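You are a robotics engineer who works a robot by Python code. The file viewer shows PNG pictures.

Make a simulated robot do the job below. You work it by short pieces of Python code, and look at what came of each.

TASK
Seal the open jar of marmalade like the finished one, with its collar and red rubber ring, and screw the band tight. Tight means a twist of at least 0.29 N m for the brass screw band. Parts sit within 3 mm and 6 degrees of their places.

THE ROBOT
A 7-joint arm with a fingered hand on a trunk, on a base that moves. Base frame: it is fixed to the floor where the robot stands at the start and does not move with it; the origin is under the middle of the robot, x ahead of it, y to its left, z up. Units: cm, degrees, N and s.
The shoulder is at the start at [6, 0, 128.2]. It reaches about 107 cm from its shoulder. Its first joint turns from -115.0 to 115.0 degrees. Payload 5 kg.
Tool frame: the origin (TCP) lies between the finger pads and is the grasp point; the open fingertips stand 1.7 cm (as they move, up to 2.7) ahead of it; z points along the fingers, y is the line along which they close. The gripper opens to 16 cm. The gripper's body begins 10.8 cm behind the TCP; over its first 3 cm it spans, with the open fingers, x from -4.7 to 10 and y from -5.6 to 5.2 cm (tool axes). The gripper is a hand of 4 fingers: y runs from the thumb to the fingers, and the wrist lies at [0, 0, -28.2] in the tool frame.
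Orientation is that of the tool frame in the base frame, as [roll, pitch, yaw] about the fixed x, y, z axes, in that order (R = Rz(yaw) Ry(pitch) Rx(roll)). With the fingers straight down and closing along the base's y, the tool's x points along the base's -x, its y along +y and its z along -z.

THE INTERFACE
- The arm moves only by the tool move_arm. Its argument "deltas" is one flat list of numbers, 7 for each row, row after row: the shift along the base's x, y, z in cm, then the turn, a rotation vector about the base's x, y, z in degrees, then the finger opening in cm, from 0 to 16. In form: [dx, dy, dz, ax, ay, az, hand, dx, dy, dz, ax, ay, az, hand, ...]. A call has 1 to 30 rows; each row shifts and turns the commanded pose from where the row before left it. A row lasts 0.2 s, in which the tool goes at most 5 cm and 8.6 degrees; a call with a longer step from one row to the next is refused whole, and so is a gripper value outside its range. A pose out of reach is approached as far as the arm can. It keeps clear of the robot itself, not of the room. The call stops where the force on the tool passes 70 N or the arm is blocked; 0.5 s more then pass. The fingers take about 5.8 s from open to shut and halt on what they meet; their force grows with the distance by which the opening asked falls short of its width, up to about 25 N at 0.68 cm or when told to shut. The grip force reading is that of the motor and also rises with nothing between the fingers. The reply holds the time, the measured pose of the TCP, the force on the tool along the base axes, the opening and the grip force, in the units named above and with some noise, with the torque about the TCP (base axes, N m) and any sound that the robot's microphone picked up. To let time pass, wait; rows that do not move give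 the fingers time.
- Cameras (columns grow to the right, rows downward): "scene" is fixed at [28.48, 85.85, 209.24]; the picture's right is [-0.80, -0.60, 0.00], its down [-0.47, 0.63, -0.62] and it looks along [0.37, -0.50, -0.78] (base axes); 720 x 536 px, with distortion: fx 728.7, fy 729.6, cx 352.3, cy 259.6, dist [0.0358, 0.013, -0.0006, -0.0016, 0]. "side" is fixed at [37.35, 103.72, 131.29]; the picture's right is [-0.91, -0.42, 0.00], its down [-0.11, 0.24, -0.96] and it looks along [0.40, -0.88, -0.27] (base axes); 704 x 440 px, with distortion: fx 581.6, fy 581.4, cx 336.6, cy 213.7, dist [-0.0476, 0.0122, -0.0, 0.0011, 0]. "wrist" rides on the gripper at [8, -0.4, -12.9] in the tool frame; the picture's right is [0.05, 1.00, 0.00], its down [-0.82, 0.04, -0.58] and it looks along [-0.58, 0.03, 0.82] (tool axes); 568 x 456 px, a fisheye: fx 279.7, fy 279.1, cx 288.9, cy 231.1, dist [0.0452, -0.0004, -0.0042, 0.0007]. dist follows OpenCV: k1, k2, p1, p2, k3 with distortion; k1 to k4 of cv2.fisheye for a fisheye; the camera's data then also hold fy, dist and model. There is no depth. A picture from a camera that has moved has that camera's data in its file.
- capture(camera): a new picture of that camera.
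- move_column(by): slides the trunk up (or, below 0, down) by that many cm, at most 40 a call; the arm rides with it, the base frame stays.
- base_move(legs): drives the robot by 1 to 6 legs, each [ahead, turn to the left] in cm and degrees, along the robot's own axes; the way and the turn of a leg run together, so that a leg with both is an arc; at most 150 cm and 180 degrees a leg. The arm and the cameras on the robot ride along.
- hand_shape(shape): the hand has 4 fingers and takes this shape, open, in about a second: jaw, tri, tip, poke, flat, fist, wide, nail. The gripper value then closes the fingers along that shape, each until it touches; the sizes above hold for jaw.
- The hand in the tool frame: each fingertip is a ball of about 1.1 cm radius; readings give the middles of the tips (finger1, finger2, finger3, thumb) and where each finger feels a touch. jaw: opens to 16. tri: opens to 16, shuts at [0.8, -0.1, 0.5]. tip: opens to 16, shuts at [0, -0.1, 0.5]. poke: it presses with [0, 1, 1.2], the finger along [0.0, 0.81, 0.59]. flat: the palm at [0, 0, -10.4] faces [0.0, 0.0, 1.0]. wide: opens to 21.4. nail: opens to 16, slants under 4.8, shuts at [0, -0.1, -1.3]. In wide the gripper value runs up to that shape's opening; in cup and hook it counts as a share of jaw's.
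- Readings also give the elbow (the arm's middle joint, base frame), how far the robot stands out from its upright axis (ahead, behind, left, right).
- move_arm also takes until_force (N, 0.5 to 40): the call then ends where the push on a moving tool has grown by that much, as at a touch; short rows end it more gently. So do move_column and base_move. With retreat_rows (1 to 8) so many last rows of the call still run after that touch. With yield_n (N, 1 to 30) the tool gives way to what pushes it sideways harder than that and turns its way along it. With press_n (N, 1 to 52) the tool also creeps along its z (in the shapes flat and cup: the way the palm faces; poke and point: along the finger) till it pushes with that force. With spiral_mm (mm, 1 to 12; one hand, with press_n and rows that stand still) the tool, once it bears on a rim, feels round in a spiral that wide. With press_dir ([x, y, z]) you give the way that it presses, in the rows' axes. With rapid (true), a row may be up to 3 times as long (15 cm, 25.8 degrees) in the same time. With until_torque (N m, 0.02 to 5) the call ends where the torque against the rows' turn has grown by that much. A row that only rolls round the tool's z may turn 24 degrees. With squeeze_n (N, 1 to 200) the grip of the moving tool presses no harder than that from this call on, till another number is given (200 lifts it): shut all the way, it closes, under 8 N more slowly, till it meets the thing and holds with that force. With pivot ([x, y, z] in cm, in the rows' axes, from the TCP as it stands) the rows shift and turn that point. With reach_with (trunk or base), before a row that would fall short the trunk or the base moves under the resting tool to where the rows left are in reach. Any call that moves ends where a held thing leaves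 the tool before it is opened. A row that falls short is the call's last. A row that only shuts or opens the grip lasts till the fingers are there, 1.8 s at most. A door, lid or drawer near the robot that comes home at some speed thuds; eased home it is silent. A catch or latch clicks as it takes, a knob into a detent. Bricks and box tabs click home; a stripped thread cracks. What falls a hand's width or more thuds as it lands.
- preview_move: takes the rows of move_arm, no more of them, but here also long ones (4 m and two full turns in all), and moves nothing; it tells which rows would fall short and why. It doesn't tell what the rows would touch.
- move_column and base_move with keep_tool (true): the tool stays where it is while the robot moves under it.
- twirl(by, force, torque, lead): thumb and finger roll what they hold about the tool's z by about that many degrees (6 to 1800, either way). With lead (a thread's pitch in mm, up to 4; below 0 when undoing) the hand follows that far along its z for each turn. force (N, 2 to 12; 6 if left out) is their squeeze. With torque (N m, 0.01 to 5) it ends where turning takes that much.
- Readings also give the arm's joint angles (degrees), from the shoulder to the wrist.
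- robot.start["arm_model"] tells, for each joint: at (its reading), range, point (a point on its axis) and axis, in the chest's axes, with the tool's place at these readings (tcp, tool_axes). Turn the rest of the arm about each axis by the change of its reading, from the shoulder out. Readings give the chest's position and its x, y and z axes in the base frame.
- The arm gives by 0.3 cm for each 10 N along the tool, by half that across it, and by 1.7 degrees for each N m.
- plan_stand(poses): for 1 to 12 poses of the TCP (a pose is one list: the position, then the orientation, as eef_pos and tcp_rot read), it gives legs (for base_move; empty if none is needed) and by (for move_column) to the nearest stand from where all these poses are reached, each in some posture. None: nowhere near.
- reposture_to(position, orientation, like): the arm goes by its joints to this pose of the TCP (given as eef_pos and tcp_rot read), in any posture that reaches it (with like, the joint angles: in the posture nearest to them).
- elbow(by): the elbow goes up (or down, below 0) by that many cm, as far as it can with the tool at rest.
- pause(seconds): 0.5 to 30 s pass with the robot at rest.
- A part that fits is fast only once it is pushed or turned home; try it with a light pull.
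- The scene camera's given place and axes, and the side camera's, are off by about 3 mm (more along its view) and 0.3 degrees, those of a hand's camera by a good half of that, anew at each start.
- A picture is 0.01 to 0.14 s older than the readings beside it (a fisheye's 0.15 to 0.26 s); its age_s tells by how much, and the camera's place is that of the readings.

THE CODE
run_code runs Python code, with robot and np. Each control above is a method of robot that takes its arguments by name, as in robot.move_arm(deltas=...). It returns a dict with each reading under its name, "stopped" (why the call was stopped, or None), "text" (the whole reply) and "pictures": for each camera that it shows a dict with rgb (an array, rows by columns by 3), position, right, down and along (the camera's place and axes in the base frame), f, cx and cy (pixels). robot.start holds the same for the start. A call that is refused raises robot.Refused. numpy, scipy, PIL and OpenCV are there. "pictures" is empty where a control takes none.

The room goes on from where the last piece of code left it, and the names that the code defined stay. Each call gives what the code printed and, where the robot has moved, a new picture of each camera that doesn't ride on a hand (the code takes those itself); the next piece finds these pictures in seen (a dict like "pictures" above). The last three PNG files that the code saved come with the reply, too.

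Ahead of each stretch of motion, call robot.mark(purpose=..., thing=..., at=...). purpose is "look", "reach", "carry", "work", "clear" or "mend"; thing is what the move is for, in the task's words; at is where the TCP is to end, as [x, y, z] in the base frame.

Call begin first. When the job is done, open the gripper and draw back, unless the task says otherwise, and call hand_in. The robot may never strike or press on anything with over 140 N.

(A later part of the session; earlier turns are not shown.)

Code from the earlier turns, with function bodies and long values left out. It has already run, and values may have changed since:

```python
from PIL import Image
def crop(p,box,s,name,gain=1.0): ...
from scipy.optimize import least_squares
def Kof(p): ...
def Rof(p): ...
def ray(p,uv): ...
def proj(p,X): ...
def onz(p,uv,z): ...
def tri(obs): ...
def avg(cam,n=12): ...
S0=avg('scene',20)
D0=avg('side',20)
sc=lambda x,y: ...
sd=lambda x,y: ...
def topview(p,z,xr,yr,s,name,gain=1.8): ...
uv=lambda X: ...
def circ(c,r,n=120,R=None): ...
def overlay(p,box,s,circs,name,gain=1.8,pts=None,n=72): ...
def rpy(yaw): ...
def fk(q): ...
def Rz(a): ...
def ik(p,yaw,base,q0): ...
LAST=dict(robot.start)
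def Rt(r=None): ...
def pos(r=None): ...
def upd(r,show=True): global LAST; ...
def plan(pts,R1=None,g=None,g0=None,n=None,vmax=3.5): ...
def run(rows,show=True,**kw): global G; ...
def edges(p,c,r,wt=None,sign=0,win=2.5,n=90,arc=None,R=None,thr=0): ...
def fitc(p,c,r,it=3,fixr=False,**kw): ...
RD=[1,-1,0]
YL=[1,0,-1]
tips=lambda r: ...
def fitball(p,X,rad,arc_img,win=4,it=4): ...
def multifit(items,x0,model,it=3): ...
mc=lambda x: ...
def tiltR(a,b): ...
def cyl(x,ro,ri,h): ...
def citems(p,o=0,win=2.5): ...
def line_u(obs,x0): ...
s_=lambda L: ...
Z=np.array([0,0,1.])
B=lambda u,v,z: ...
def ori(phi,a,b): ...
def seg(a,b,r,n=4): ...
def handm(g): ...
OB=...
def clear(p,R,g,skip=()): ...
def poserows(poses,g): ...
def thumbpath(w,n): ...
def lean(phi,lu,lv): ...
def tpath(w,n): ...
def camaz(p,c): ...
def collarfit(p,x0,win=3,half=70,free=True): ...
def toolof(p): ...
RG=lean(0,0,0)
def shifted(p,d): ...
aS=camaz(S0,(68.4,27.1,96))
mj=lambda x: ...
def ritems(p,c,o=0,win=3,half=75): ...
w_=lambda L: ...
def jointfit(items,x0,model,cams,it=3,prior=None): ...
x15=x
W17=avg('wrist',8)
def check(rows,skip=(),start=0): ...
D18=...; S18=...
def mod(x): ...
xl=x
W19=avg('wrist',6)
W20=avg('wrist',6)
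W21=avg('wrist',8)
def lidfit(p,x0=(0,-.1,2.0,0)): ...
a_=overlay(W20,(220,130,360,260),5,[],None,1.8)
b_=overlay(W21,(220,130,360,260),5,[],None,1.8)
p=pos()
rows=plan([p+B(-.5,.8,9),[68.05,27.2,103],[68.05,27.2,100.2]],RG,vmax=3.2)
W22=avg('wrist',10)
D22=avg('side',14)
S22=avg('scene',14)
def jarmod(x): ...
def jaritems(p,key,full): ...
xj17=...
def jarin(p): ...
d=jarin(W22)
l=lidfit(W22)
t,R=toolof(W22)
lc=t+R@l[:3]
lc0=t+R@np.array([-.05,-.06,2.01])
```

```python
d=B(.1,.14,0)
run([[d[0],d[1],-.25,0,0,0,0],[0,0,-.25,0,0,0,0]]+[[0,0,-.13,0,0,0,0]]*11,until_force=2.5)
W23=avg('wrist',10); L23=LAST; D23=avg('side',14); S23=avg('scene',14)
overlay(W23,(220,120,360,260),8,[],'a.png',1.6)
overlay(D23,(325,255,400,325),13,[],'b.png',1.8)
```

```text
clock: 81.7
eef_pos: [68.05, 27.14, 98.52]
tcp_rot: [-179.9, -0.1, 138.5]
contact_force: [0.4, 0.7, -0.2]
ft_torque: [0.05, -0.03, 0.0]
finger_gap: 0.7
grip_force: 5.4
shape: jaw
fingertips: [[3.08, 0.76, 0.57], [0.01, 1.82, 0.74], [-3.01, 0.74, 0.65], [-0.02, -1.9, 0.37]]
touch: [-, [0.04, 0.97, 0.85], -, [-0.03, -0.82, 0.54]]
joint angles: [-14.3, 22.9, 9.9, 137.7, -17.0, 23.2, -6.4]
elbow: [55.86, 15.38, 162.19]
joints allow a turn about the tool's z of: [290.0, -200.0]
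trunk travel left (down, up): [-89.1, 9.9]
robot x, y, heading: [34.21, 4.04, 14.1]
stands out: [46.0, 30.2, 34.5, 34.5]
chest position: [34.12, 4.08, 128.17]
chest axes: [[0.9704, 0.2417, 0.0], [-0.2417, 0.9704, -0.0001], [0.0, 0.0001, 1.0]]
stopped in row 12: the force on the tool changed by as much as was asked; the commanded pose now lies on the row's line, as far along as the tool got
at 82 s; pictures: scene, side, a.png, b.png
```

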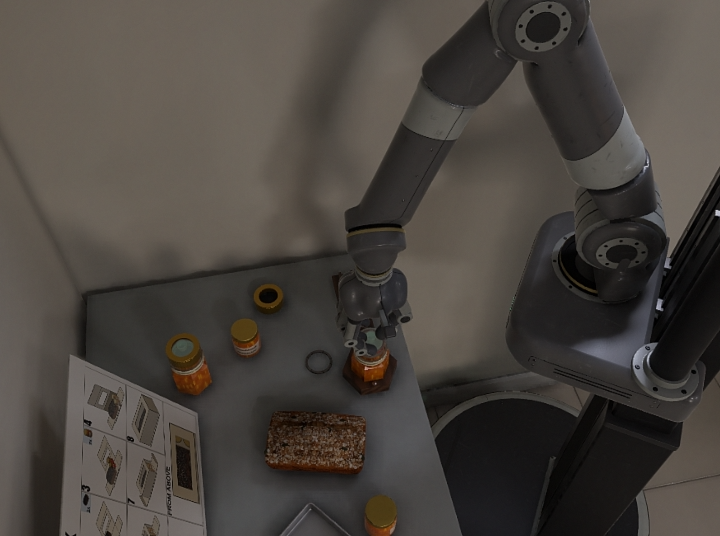

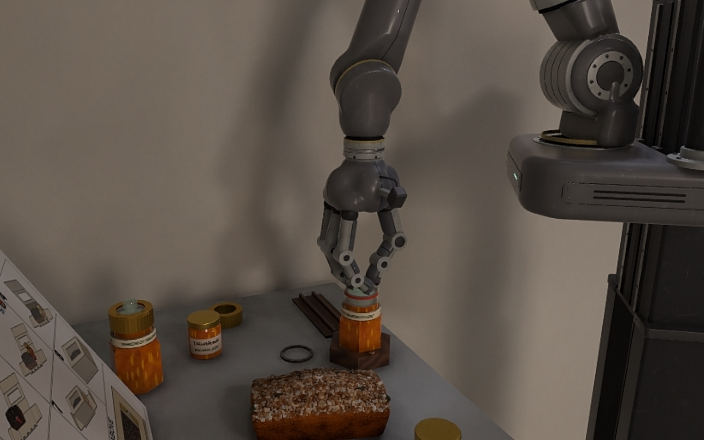

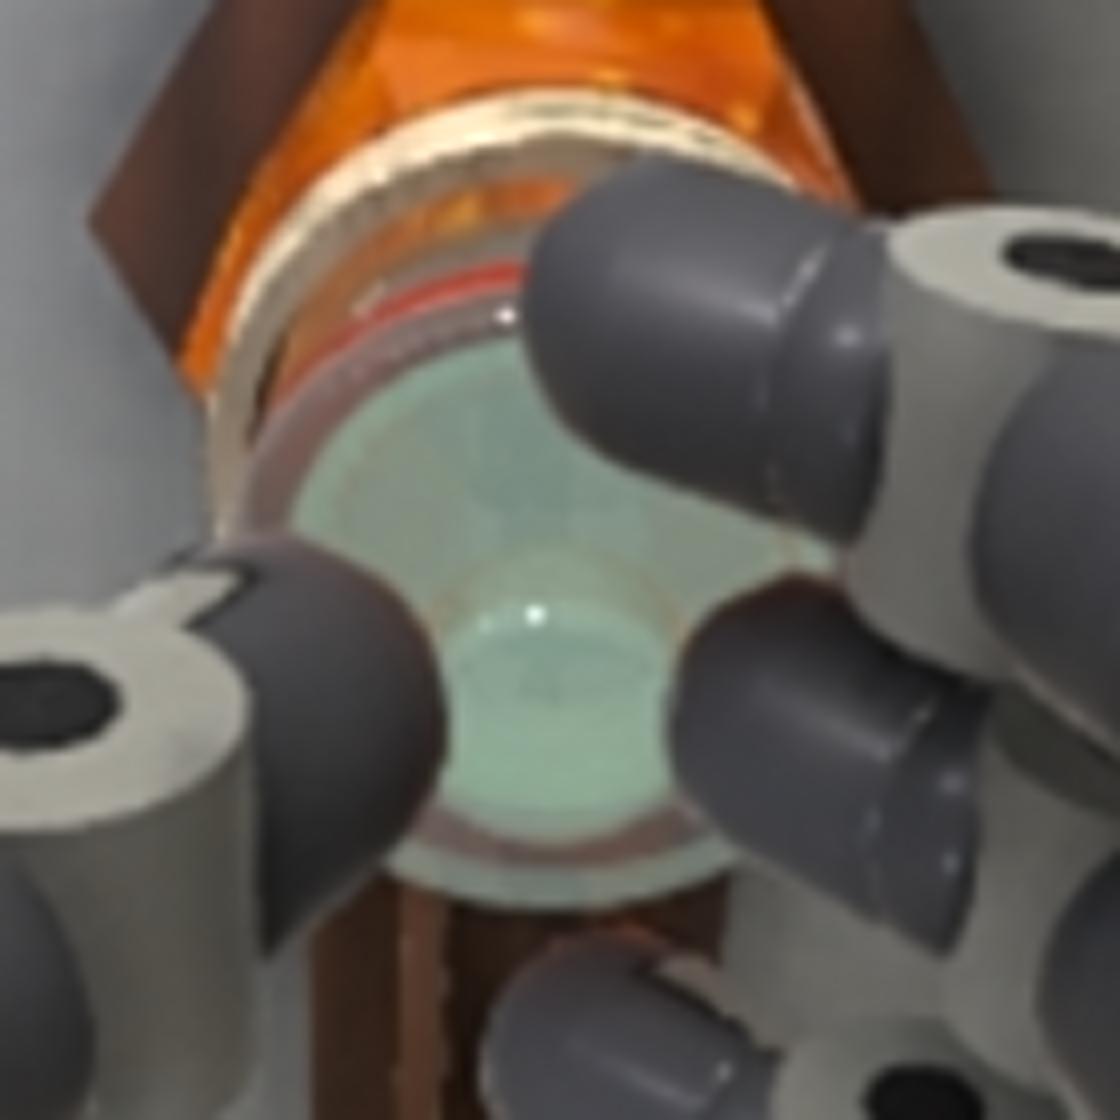

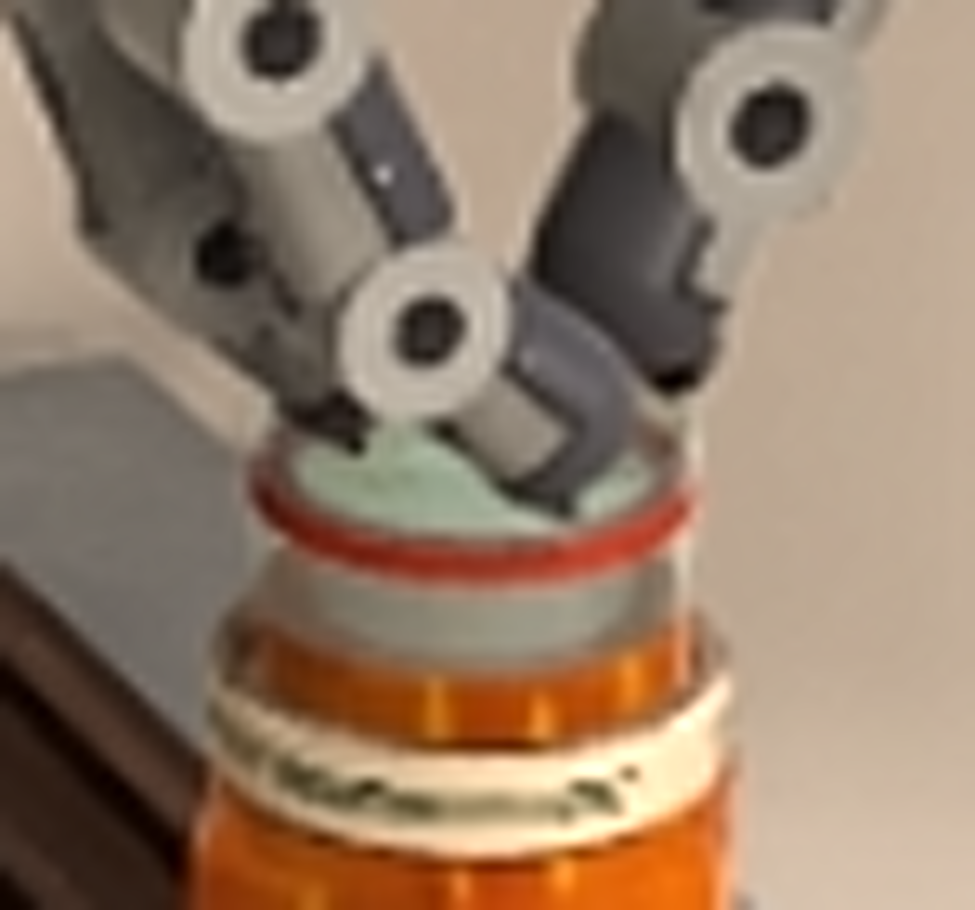

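```python
robot.mark(purpose='clear',thing='glass lid',at=[68.05,27.15,101.0])
run([[0,0,0,0,0,0,2.8]],show=False)
OB.pop('lid'); OB['jar']=(65.5,-32.7,3.3,98.2)
p=pos(); tgt=B(82.3,-52.6,91)
robot.mark(purpose='reach',thing='brass screw band',at=[float(x) for x in B(82.3,-52.6,87.25)])
rows=plan([[p[0],p[1],104],[tgt[0],tgt[1],99.5],tgt],RG,7.8,vmax=3.3)
m=check(rows,start=3); print(len(rows),m)
if min(m.values())>1.2:
    run(np.vstack([rows,[[0,0,0,0,0,0,7.8]]*2]))
    W24=avg('wrist',10); L24=LAST; D24=avg('side',14); S24=avg('scene',14)
    overlay(W24,(190,100,400,270),5,[],'a.png',1.6)
    a_=overlay(D24,(335,265,390,330),12,[],None,1.8); b_=overlay(S24,(343,315,398,380),12,[],None,1.8); Image.fromarray(np.hstack([a_,b_])).save('b.png')
```

```text
17 {'wall': 4, 'fingz': 4, 'band': 2.0, 'small': 2.5, 'jar': 3.0, 'grey': 4, 'fin': 4}
clock: 87.1
eef_pos: [94.18, 26.71, 90.93]
tcp_rot: [-179.8, -0.1, 138.5]
contact_force: [-0.3, -0.6, 0.3]
mean force: [0.3, -0.04, -0.16]
ft_torque: [-0.04, 0.01, 0.01]
finger_gap: 7.71
grip_force: 0.1
shape: jaw
fingertips: [[3.0, 4.94, 0.76], [0.07, 4.96, 0.7], [-3.03, 4.89, 0.6], [0.04, -5.06, 0.46]]
joint angles: [-1.6, 51.6, 7.7, 94.2, -21.1, 40.7, -29.9]
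elbow: [71.35, 14.72, 149.12]
joints allow a turn about the tool's z of: [270.0, -170.0]
trunk travel left (down, up): [-89.1, 9.9]
robot x, y, heading: [34.21, 4.04, 14.1]
stands out: [73.2, 30.2, 34.5, 34.5]
chest position: [34.13, 4.08, 128.17]
chest axes: [[0.9704, 0.2417, -0.0001], [-0.2417, 0.9704, -0.0001], [0.0001, 0.0001, 1.0]]
at 87 s; pictures: scene, side, a.png, b.png
```

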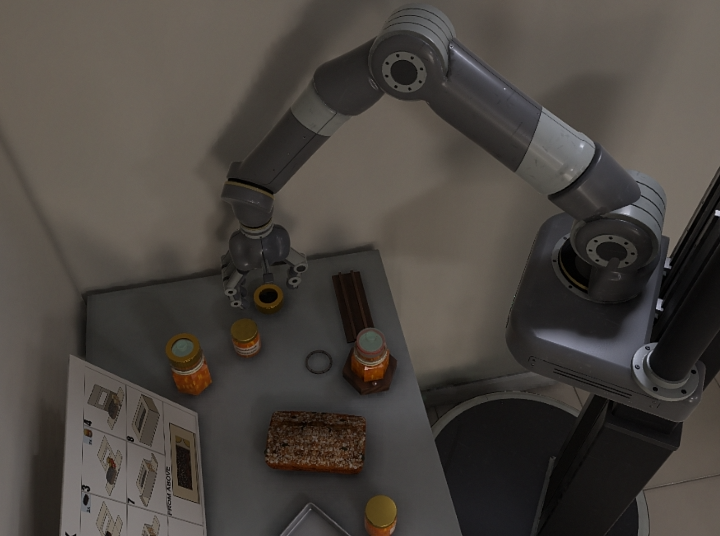

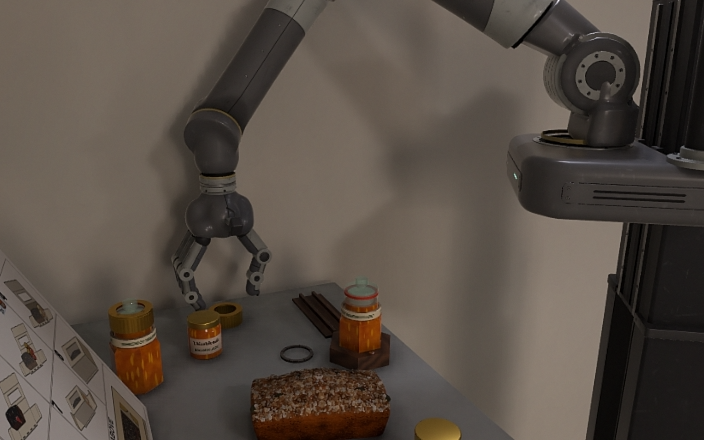

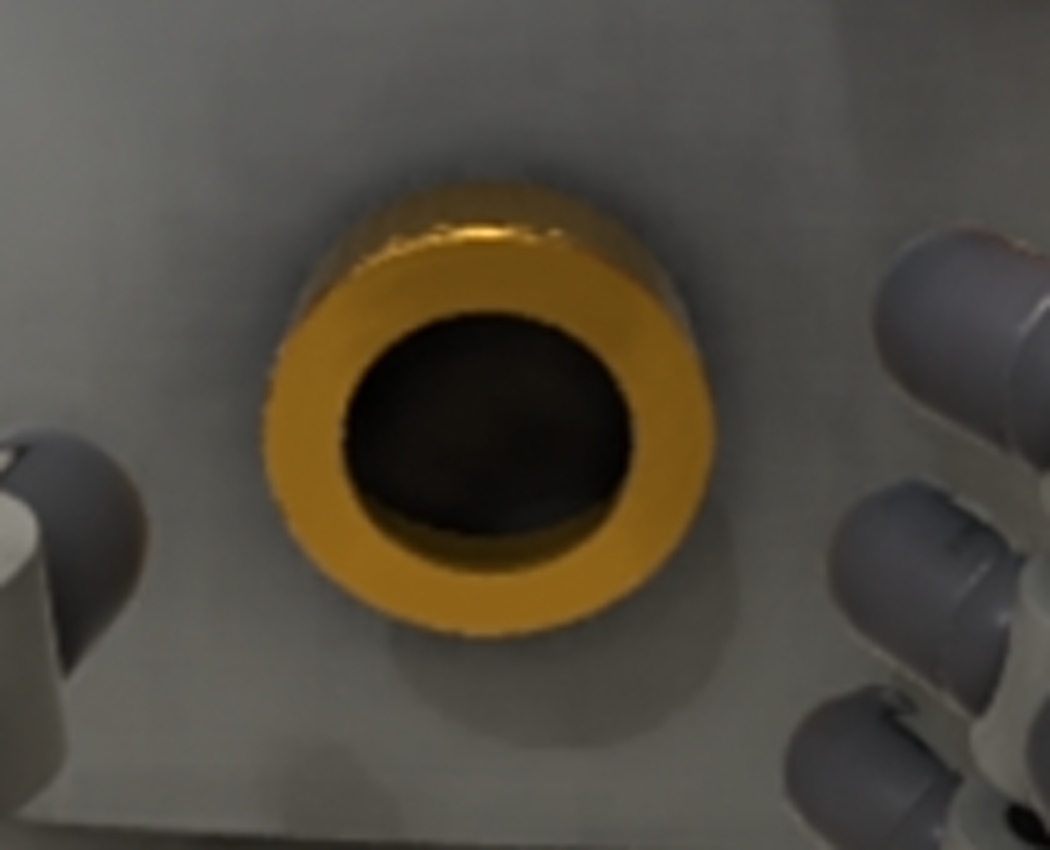

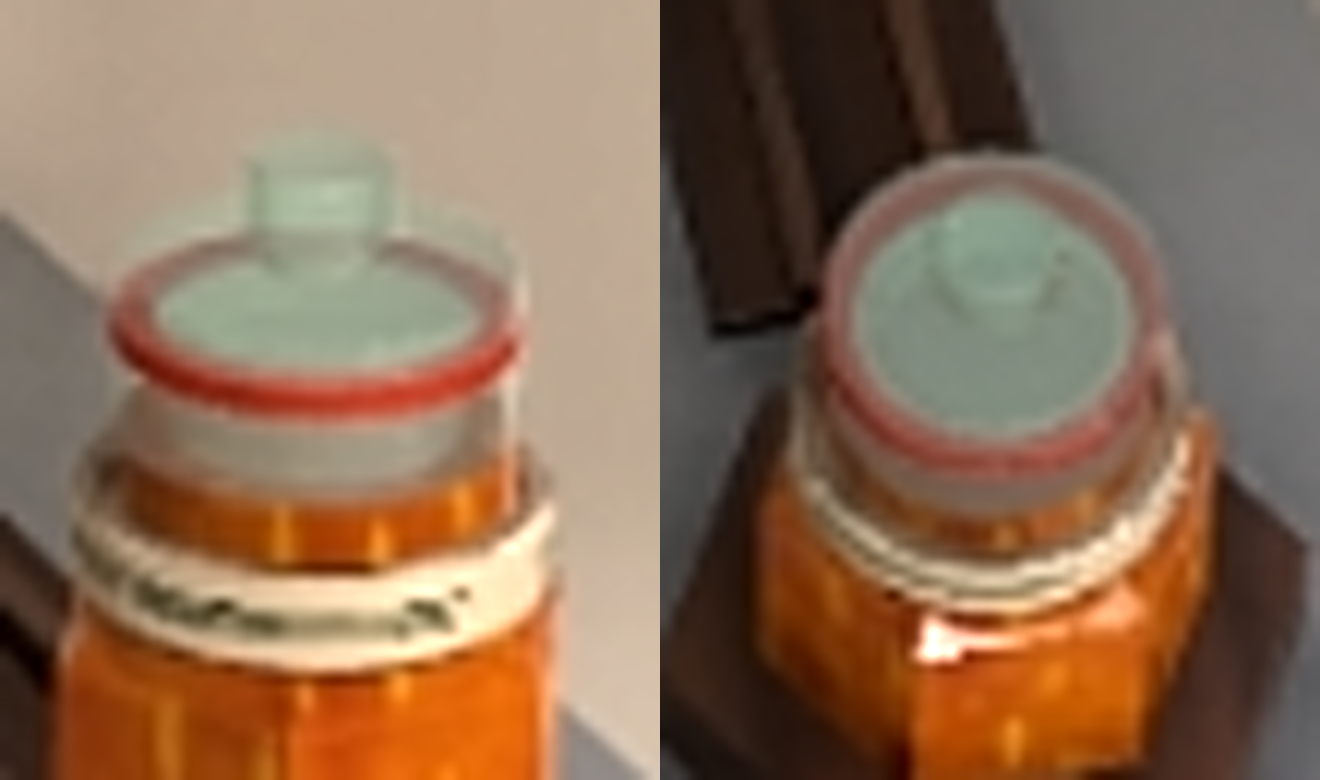

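```python
def banditems(p,c,arcs=None):
    a=camaz(p,c); K=dict(wt=YL,thr=3,win=3)
    return [(p,'W',0,dict(sign=-1,arc=[(a+s,a+e) for s,e in (arcs or [(75,285)])],**K)),(p,'W',1,dict(wt=[1,0,0],sign=1,win=3))]
c=uv(onz(W24,[(287.3,187)],87.6))[0]
bm=lambda x:[(B(x[0],x[1],87.62),x[2],None),(B(x[0],x[1],87.62),x[3],None),(B(x[0],x[1],x[4]),x[2],None)]
a=camaz(W24,B(*c,0))
xb,_=jointfit(banditems(W24,B(*c,0))+[(W24,'W',2,dict(wt=YL,sign=-1,arc=[(a-55,a+55)],win=3))],[c[0],c[1],3.0,1.9,85.1],bm,{'S':[0,0]})
t,_=toolof(W24); print(xb,uv(t),t[2],uv(pos()))
d=B(xb[0]+.12,xb[1],0)-t*[1,1,0]; print(d)
if np.linalg.norm(d)<.7:
    run(plan([pos()+d+[0,0,-1.2],pos()+d+[0,0,87.25-(t[2]+pos()[2])/2]],RG,7.3,n=6))
    run([[0,0,0,0,0,0,0]]*3,squeeze_n=7)
    W25=avg('wrist',8); L25=LAST
    overlay(W25,(190,110,400,280),5,[],'a.png',1.7)
```

```text
[('W', 0, 53, -0.0, 0.08), ('W', 1, 90, -0.0, 0.19), ('W', 2, 27, 0.0, 0.16)]
[ 82.391 -52.696   2.911   1.894  85.274   0.      0.   ] [[ 82.58  -52.558]] 90.9566860892915 [[ 82.55 -52.62]]
[ 0.058 -0.144  0.   ]
clock: 88.8
eef_pos: [94.03, 26.48, 87.41]
tcp_rot: [179.7, 0.1, 138.0]
contact_force: [-0.1, -0.1, -0.7]
ft_torque: [0.03, 0.01, 0.0]
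finger_gap: 7.29
grip_force: 0.0
shape: jaw
fingertips: [[2.99, 4.73, 0.69], [-0.08, 4.6, 0.57], [-2.92, 4.68, 0.66], [0.02, -4.86, 0.37]]
joint angles: [-1.8, 55.4, 7.1, 93.5, -20.5, 36.5, -28.1]
elbow: [72.82, 15.18, 146.86]
joints allow a turn about the tool's z of: [270.0, -170.0]
trunk travel left (down, up): [-89.1, 9.9]
robot x, y, heading: [34.21, 4.04, 14.1]
stands out: [73.0, 30.2, 34.5, 34.5]
chest position: [34.13, 4.08, 128.17]
chest axes: [[0.9704, 0.2417, -0.0001], [-0.2417, 0.9704, -0.0001], [0.0, 0.0001, 1.0]] 

clock: 91.5
eef_pos: [94.03, 26.49, 87.38]
tcp_rot: [179.7, 0.2, 138.0]
contact_force: [-0.1, 0.6, -0.4]
mean force: [-0.03, 0.06, 0.2]
ft_torque: [0.0, -0.04, -0.03]
finger_gap: 4.44
grip_force: 6.6
shape: jaw
fingertips: [[2.93, 1.77, 0.69], [-0.02, 3.73, 0.61], [-2.94, 2.49, 0.74], [0.03, -4.12, 0.41]]
touch: [[2.29, 1.24, 0.75], [-0.08, 2.7, 0.6], [-2.4, 1.94, 0.73], [-0.15, -3.06, 0.4]]
joint angles: [-1.8, 55.4, 7.1, 93.5, -20.5, 36.4, -28.0]
elbow: [72.82, 15.18, 146.86]
joints allow a turn about the tool's z of: [270.0, -170.0]
trunk travel left (down, up): [-89.1, 9.9]
robot x, y, heading: [34.21, 4.04, 14.1]
stands out: [72.0, 30.2, 34.5, 34.5]
chest position: [34.13, 4.08, 128.17]
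chest axes: [[0.9704, 0.2417, -0.0001], [-0.2417, 0.9704, -0.0001], [0.0001, 0.0001, 1.0]]
at 92 s; pictures: scene, side, a.png
```

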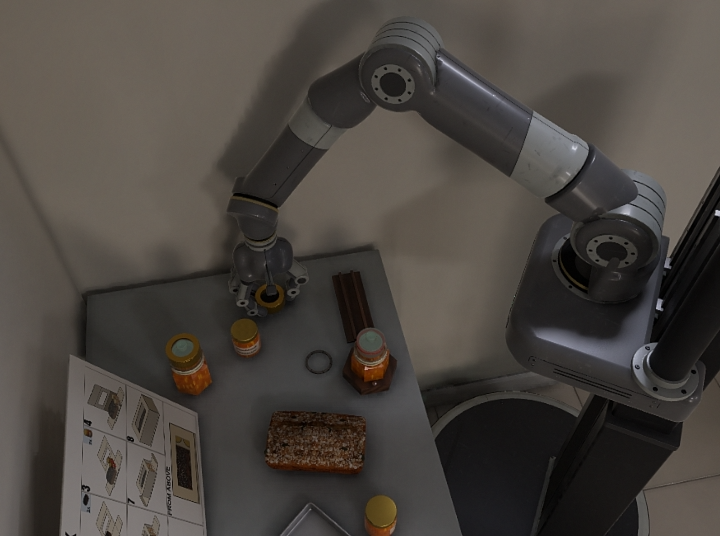

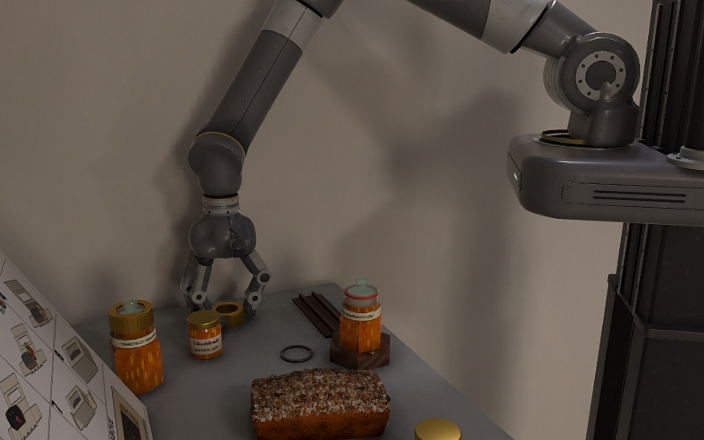

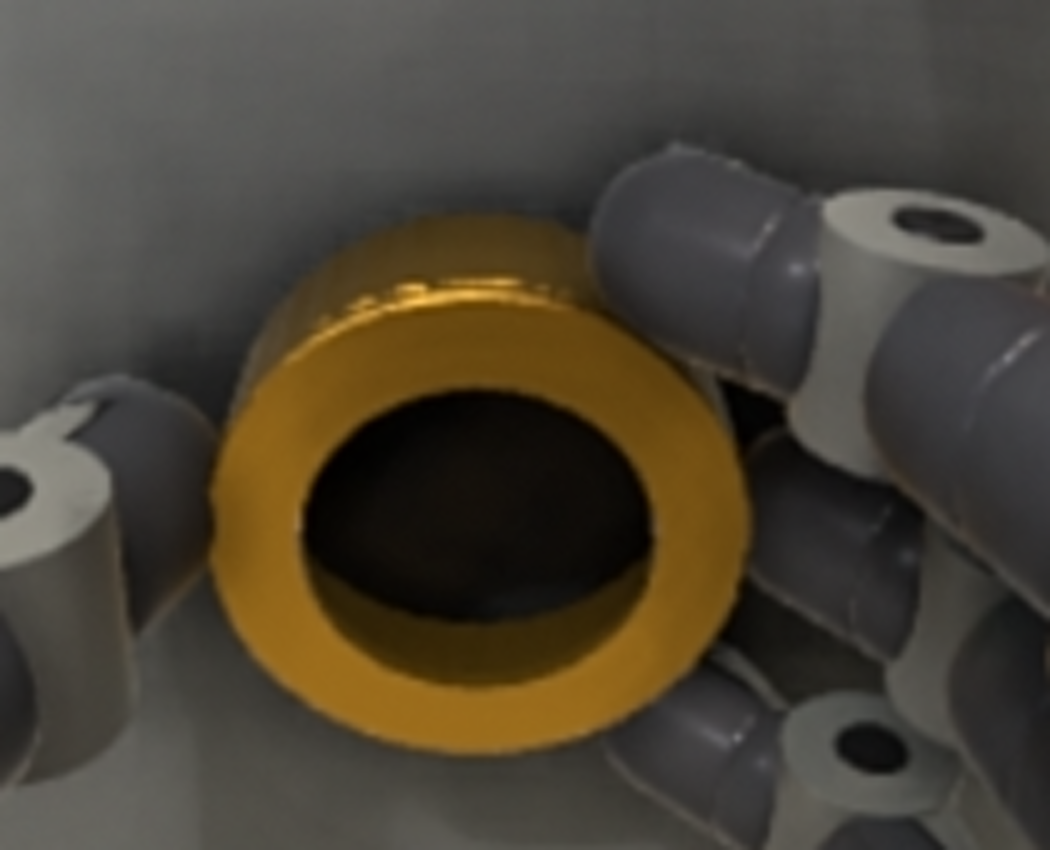

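```python
def bandintool(p):
    t,R=toolof(p); m=lambda x:[(t+R@np.array(x[:3]),xb[2],None),(t+R@np.array(x[:3]),xb[3],None)]
    return jointfit(banditems(p,t),[-.25,-.3,-.25],m,{'S':[0,0]},it=4)[0][:3]
bt=bandintool(W25); print('band in tool (camera)',bt)
F=np.array(LAST['fingertips'])[:,:2]; T=np.array(LAST['touch'])[:,:2]
s=least_squares(lambda x:np.r_[np.hypot(*(T-x[:2]).T)-x[2],np.hypot(*(F-x[:2]).T)-x[2]-[.9,.9,.9,1.04]],[0,0,2.9]); print(s.x)
BT=np.r_[(s.x[:2]+bt[:2]+[0,.12])/2,0]; print(BT)
JX=np.array([68.09,27.18,0]); OB.pop('band')
RB=lean(148,0,0); tgt=JX-RB@BT+99.9*Z; p=pos()
robot.mark(purpose='carry',thing='brass screw band',at=[float(tgt[0]),float(tgt[1]),97.2])
rows=plan([[p[0],p[1],102],[tgt[0],tgt[1],104],tgt],RB,n=28)
m=check(rows[:-3]); print(m,np.linalg.norm(rows[:,3:6],axis=1).max(),rows[:,5].sum())
pp=pos()
for r in rows[-10:]*0+np.cumsum(rows,0)[-10:]: print(np.round(pp+r[:3]-tgt,1),end=' ')
print(robot.preview_move(deltas=[float(x) for x in rows.ravel()])['text'])
if min(v for k,v in m.items() if k!='fingz')>1:
    run(np.vstack([rows,[[0,0,0,0,0,0,0]]*2]))
    W26=avg('wrist',10); L26=LAST; D26=avg('side',14); S26=avg('scene',14)
    overlay(W26,(205,100,375,280),6,[],'a.png',1.6)
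    overlay(D26,(325,255,400,325),13,[],'b.png',1.8)
    overlay(S26,(335,305,410,375),13,[],'c.png',1.8)
```

```text
[('W', 0, 52, 0.1, 0.36), ('W', 1, 90, -0.1, 0.17)]
band in tool (camera) [-0.078 -0.274 -0.346]
[-0.301 -0.159  2.915]
[-0.19  -0.157  0.   ]
{'wall': 4, 'fingz': 0.6, 'small': 2.2, 'jar': 1.1, 'grey': 4, 'fin': 4} 7.9337861720456715 148.3488438488111
[ 7.3 -0.1  3.5] [ 5.4 -0.1  3.6] [ 3.7 -0.1  3.7] [ 2.1 -0.   3.6] [ 0.8 -0.   3.2] [ 0.1 -0.   2.3] [0.  0.  1.3] [0.  0.  0.6] [0.  0.  0.2] [0. 0. 0.] every row is in reach
fingertips at the last pose, as now bent (base frame): [[67.1, 23.6, 99.2], [64.5, 25.9, 99.3], [64.8, 29.1, 99.2], [72.0, 28.1, 99.5]]
clock: 97.6
eef_pos: [67.96, 26.94, 99.92]
tcp_rot: [179.7, -0.2, -73.7]
contact_force: [-1.2, 0.4, 0.1]
mean force: [-0.17, 0.29, -0.74]
ft_torque: [0.01, 0.01, 0.03]
finger_gap: 4.41
grip_force: 6.6
shape: jaw
fingertips: [[2.93, 1.77, 0.69], [-0.02, 3.73, 0.61], [-2.94, 2.49, 0.74], [0.03, -4.12, 0.41]]
touch: [[2.36, 1.36, 0.67], [-0.15, 2.79, 0.56], [-2.42, 1.88, 0.62], [-0.22, -3.09, 0.42]]
joint angles: [16.3, 26.9, 42.9, 138.0, -49.3, 32.5, -129.6]
elbow: [59.97, 7.42, 161.36]
joints allow a turn about the tool's z of: [360.0, -50.0]
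trunk travel left (down, up): [-89.1, 9.9]
robot x, y, heading: [34.21, 4.04, 14.1]
stands out: [47.3, 30.2, 34.5, 34.5]
chest position: [34.13, 4.08, 128.17]
chest axes: [[0.9704, 0.2417, -0.0001], [-0.2417, 0.9704, -0.0001], [0.0001, 0.0001, 1.0]]
at 98 s; pictures: scene, side, a.png, b.png, c.png
```

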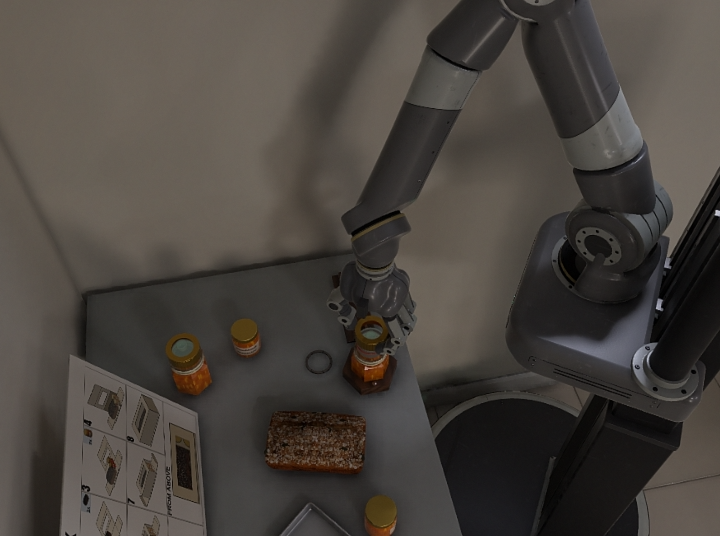

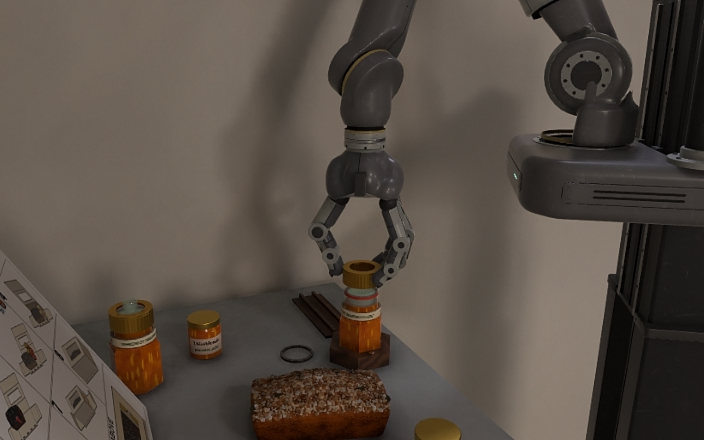

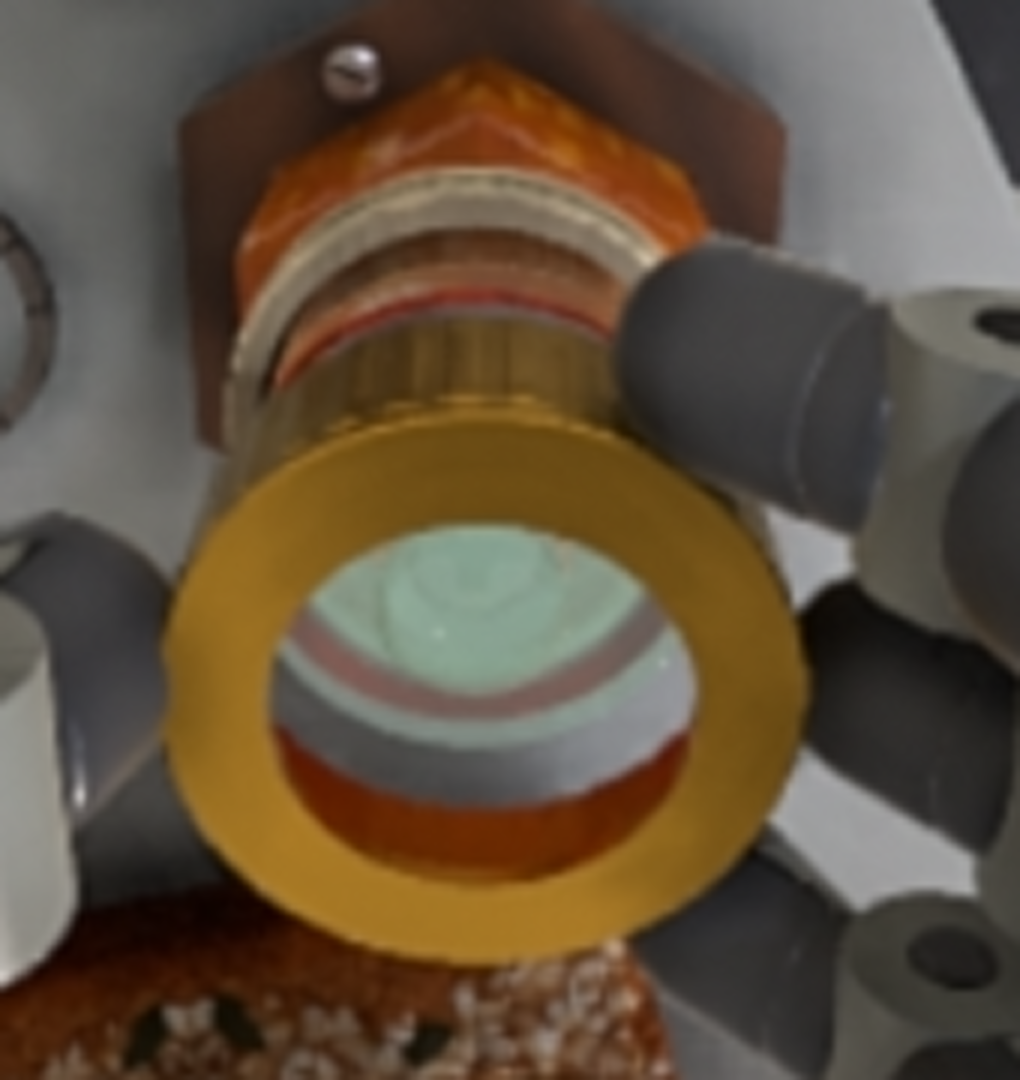

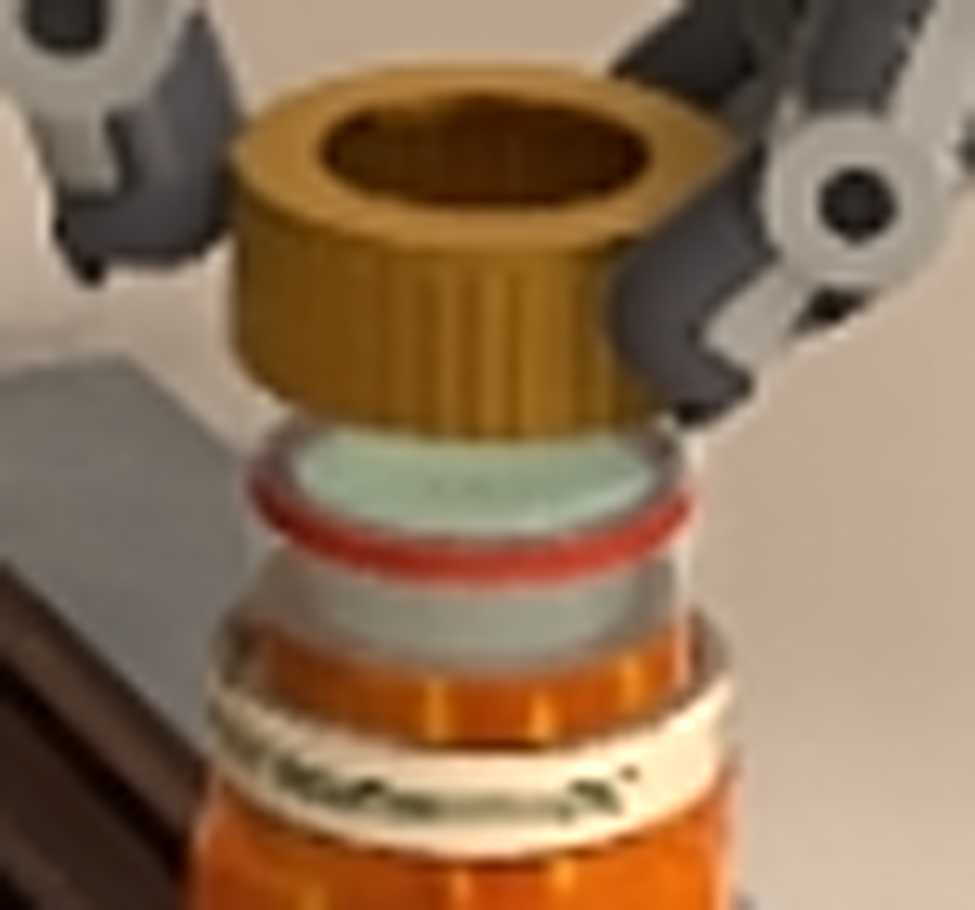

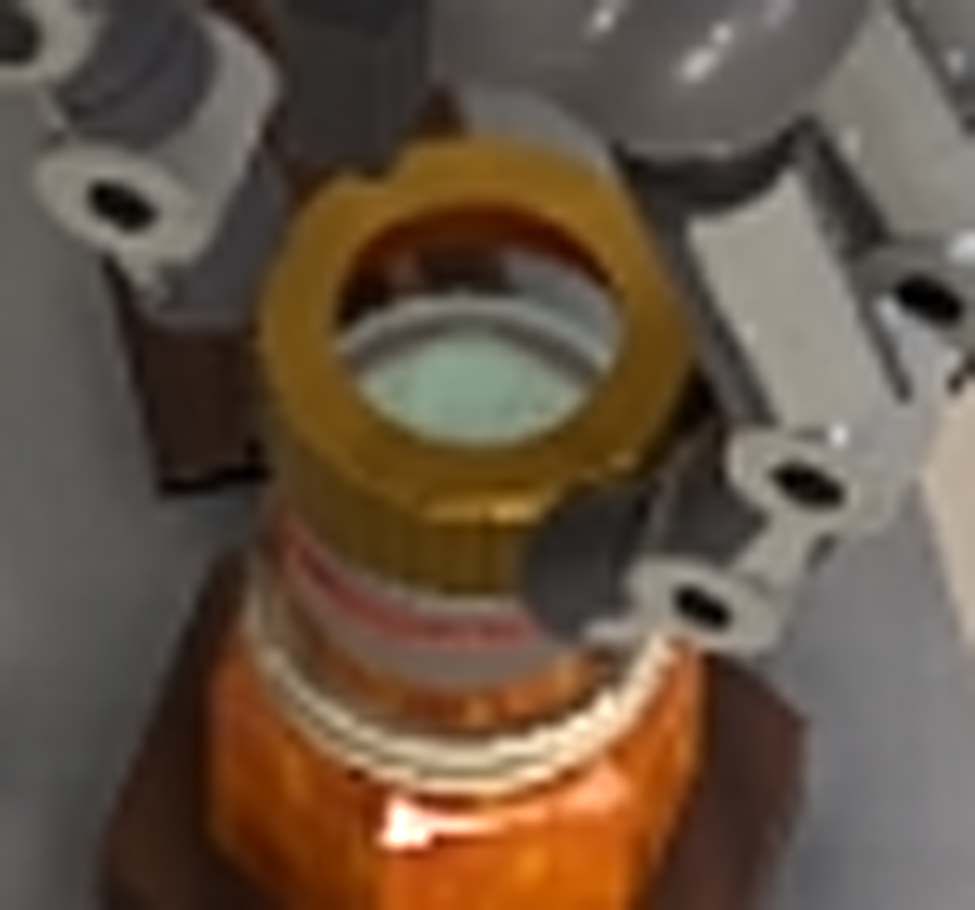

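```python
a=camaz(W26,(68,27.2,96))
def mod(x):
    r=B(x[0],x[1],x[2]); b=B(x[3],x[4],x[5])
    return [(r,2.36+x[6],None),(r,2.36-x[6],None),(r,2.36+x[7],None),(r,2.36-x[7],None),(r-.17*Z,2.6,None),(r+.17*Z,2.6,None),(r+.6*Z,2.6,None),(b,xb[2],None),(b,xb[3],None)]
K=dict(wt=RD,thr=3,win=2)
it=[(S18,'S',0,dict(sign=-1,**K)),(S18,'S',1,dict(sign=1,**K)),(D18,'D',2,dict(sign=-1,**K)),(D18,'D',3,dict(sign=1,**K)),
 (W26,'W',4,dict(wt=[0,1,0],sign=1,arc=[(a-30,a+50)],win=2.5)),(W26,'W',5,dict(wt=[0,1,0],sign=1,arc=[(a+132,a+228)],win=2.5)),(W26,'W',6,dict(wt=[-1,1.6,0],sign=-1,arc=[(a+135,a+205)],win=2.5)),
 (W26,'W',7,dict(wt=YL,sign=-1,arc=[(a+75,a+285)],win=3)),(W26,'W',8,dict(wt=[0,0,1],sign=-1,arc=[(a-95,a+95)],win=3)),
 (S26,'S',8,dict(wt=[0,1,0],sign=1,arc=[(aS+130,aS+250)],win=2)),(S26,'S',8,dict(wt=[0,1,0],sign=-1,arc=[(aS-50,aS+70)],win=2)),(D26,'D',8,dict(wt=[1,1,0],sign=1,win=2))]
t,R=toolof(W26); b=t+R@bt; j0=np.r_[uv(b)[0],96.0]
oS=x15[13:15]+(proj(S0,B(65.43,-32.89,95.52))-proj(S0,B(*j0)))[0]; oD=x15[15:17]+(proj(D0,B(65.43,-32.89,95.52))-proj(D0,B(*j0)))[0]
x,cm=jointfit(it,[*j0,*uv(b)[0],b[2],.31,.4],mod,{'S':oS,'D':oD},it=4); print(x,'offset',x[:2]-x[3:5]); x26=x
print('band in tool',R.T@(B(*x[3:6])-t),'tool',uv(t),uv(pos()))
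M=mod(x)
overlay(W26,(205,100,375,280),6,M[4:],'a.png',1.6)
overlay(cm(D26,'D'),(325,255,400,325),13,M[2:4]+M[7:],'b.png',1.8)
overlay(cm(S26,'S'),(335,305,410,375),13,M[:2]+M[7:],'c.png',1.8)
```

```text
[('S', 0, 90, -0.3, 0.17), ('S', 1, 90, -0.3, 0.11), ('D', 2, 90, -0.5, 0.72), ('D', 3, 90, 0.1, 0.36), ('W', 4, 20, 0.3, 0.24), ('W', 5, 24, 0.8, 0.28), ('W', 6, 18, -0.2, 0.16), ('W', 7, 53, -0.1, 0.54), ('W', 8, 46, -0.2, 0.62), ('S', 8, 30, -0.2, 0.15), ('S', 8, 30, -0.4, 0.16), ('D', 8, 90, -0.15, 0.15)]
[ 65.536 -33.14   96.12   65.46  -33.087 100.155   0.29    0.397  -1.096
   1.001  -1.237   1.602] offset [ 0.077 -0.053]
band in tool [-0.083 -0.294 -0.312] tool [[ 65.166 -33.   ]] [[ 65.296 -32.875]]
at 98 s; pictures: a.png, b.png, c.png
```

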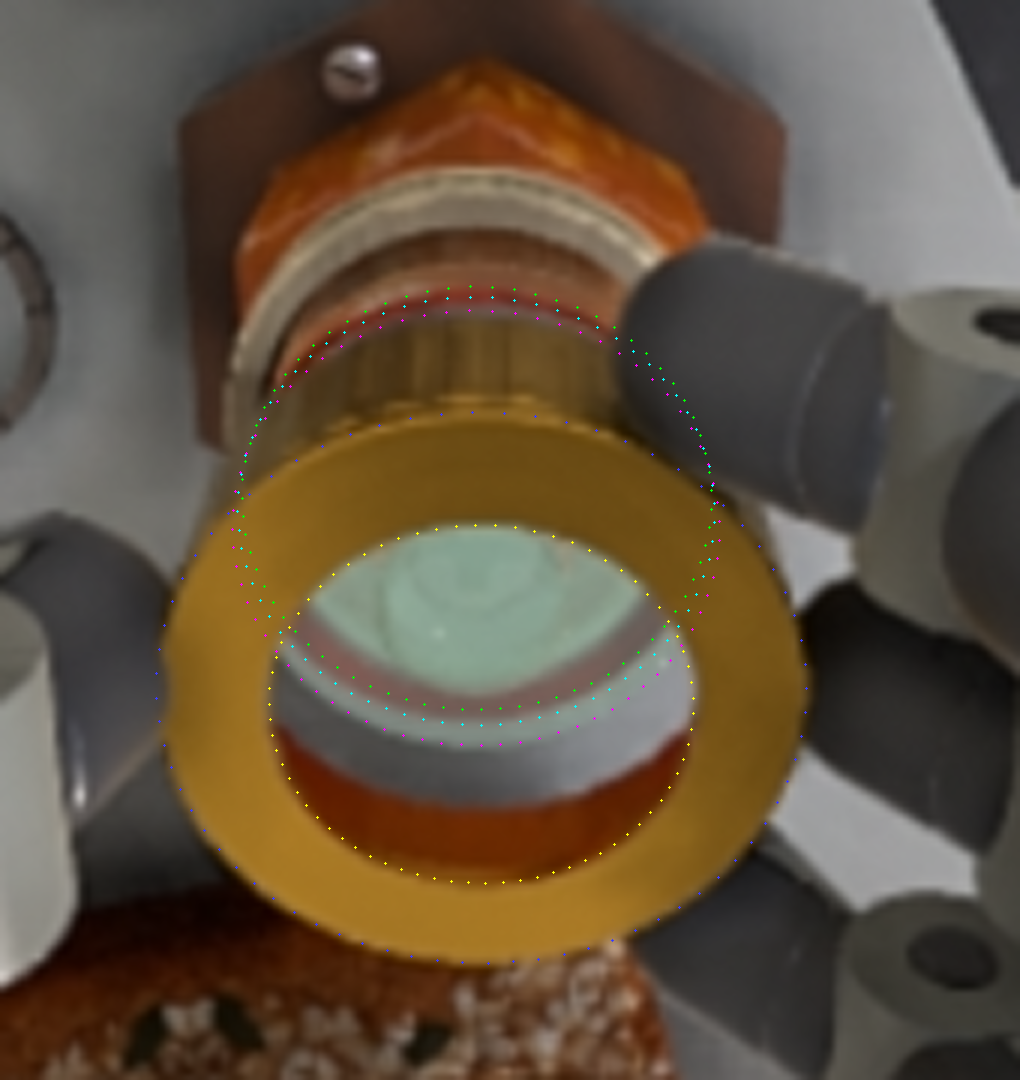

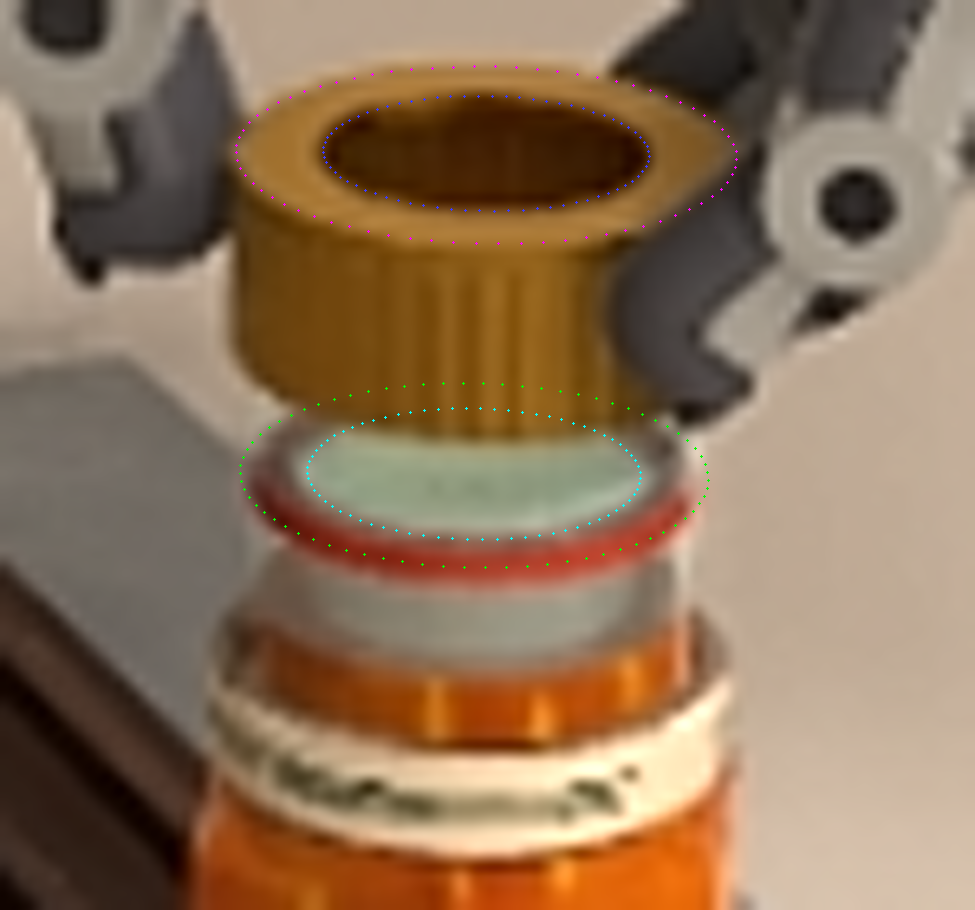

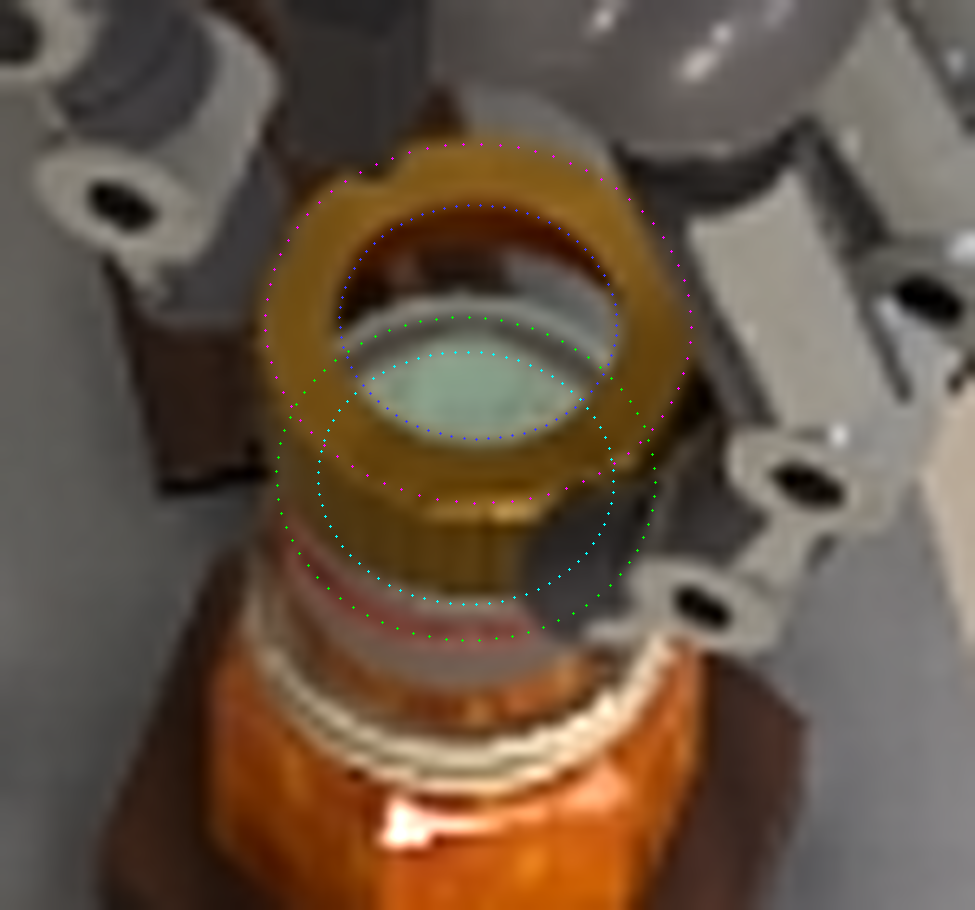

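```python
d=B(.07,-.03,0)
run([[d[0],d[1],-.4,0,0,0,0],[0,0,-.3,0,0,0,0]]+[[0,0,-.18,0,0,0,0]]*15,until_force=4)
W27=avg('wrist',10); L27=LAST; D27=avg('side',14); S27=avg('scene',14)
overlay(W27,(205,100,375,280),6,[],'a.png',1.6)
overlay(D27,(325,255,400,325),13,[],'b.png',1.8)
```

```text
clock: 100.6
eef_pos: [68.03, 26.99, 97.61]
tcp_rot: [179.7, -0.2, -73.7]
contact_force: [0.1, 0.0, 1.6]
ft_torque: [-0.01, 0.04, -0.01]
finger_gap: 4.41
grip_force: 6.9
shape: jaw
fingertips: [[2.94, 1.86, 0.56], [-0.02, 3.73, 0.61], [-2.94, 2.49, 0.74], [0.03, -4.12, 0.41]]
touch: [[2.32, 1.33, 0.6], [-0.09, 2.74, 0.54], [-2.36, 1.89, 0.72], [-0.05, -3.03, 0.37]]
joint angles: [12.3, 29.9, 38.2, 137.7, -53.5, 29.5, -124.6]
elbow: [61.54, 8.72, 159.96]
joints allow a turn about the tool's z of: [360.0, -60.0]
trunk travel left (down, up): [-89.1, 9.9]
robot x, y, heading: [34.21, 4.04, 14.1]
stands out: [47.4, 30.2, 34.5, 34.5]
chest position: [34.12, 4.07, 128.17]
chest axes: [[0.9704, 0.2417, 0.0], [-0.2417, 0.9704, 0.0], [0.0, 0.0, 1.0]]
stopped in row 13: the force on the tool changed by as much as was asked; the commanded pose now lies on the row's line, as far along as the tool got
at 101 s; pictures: scene, side, a.png, b.png
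```

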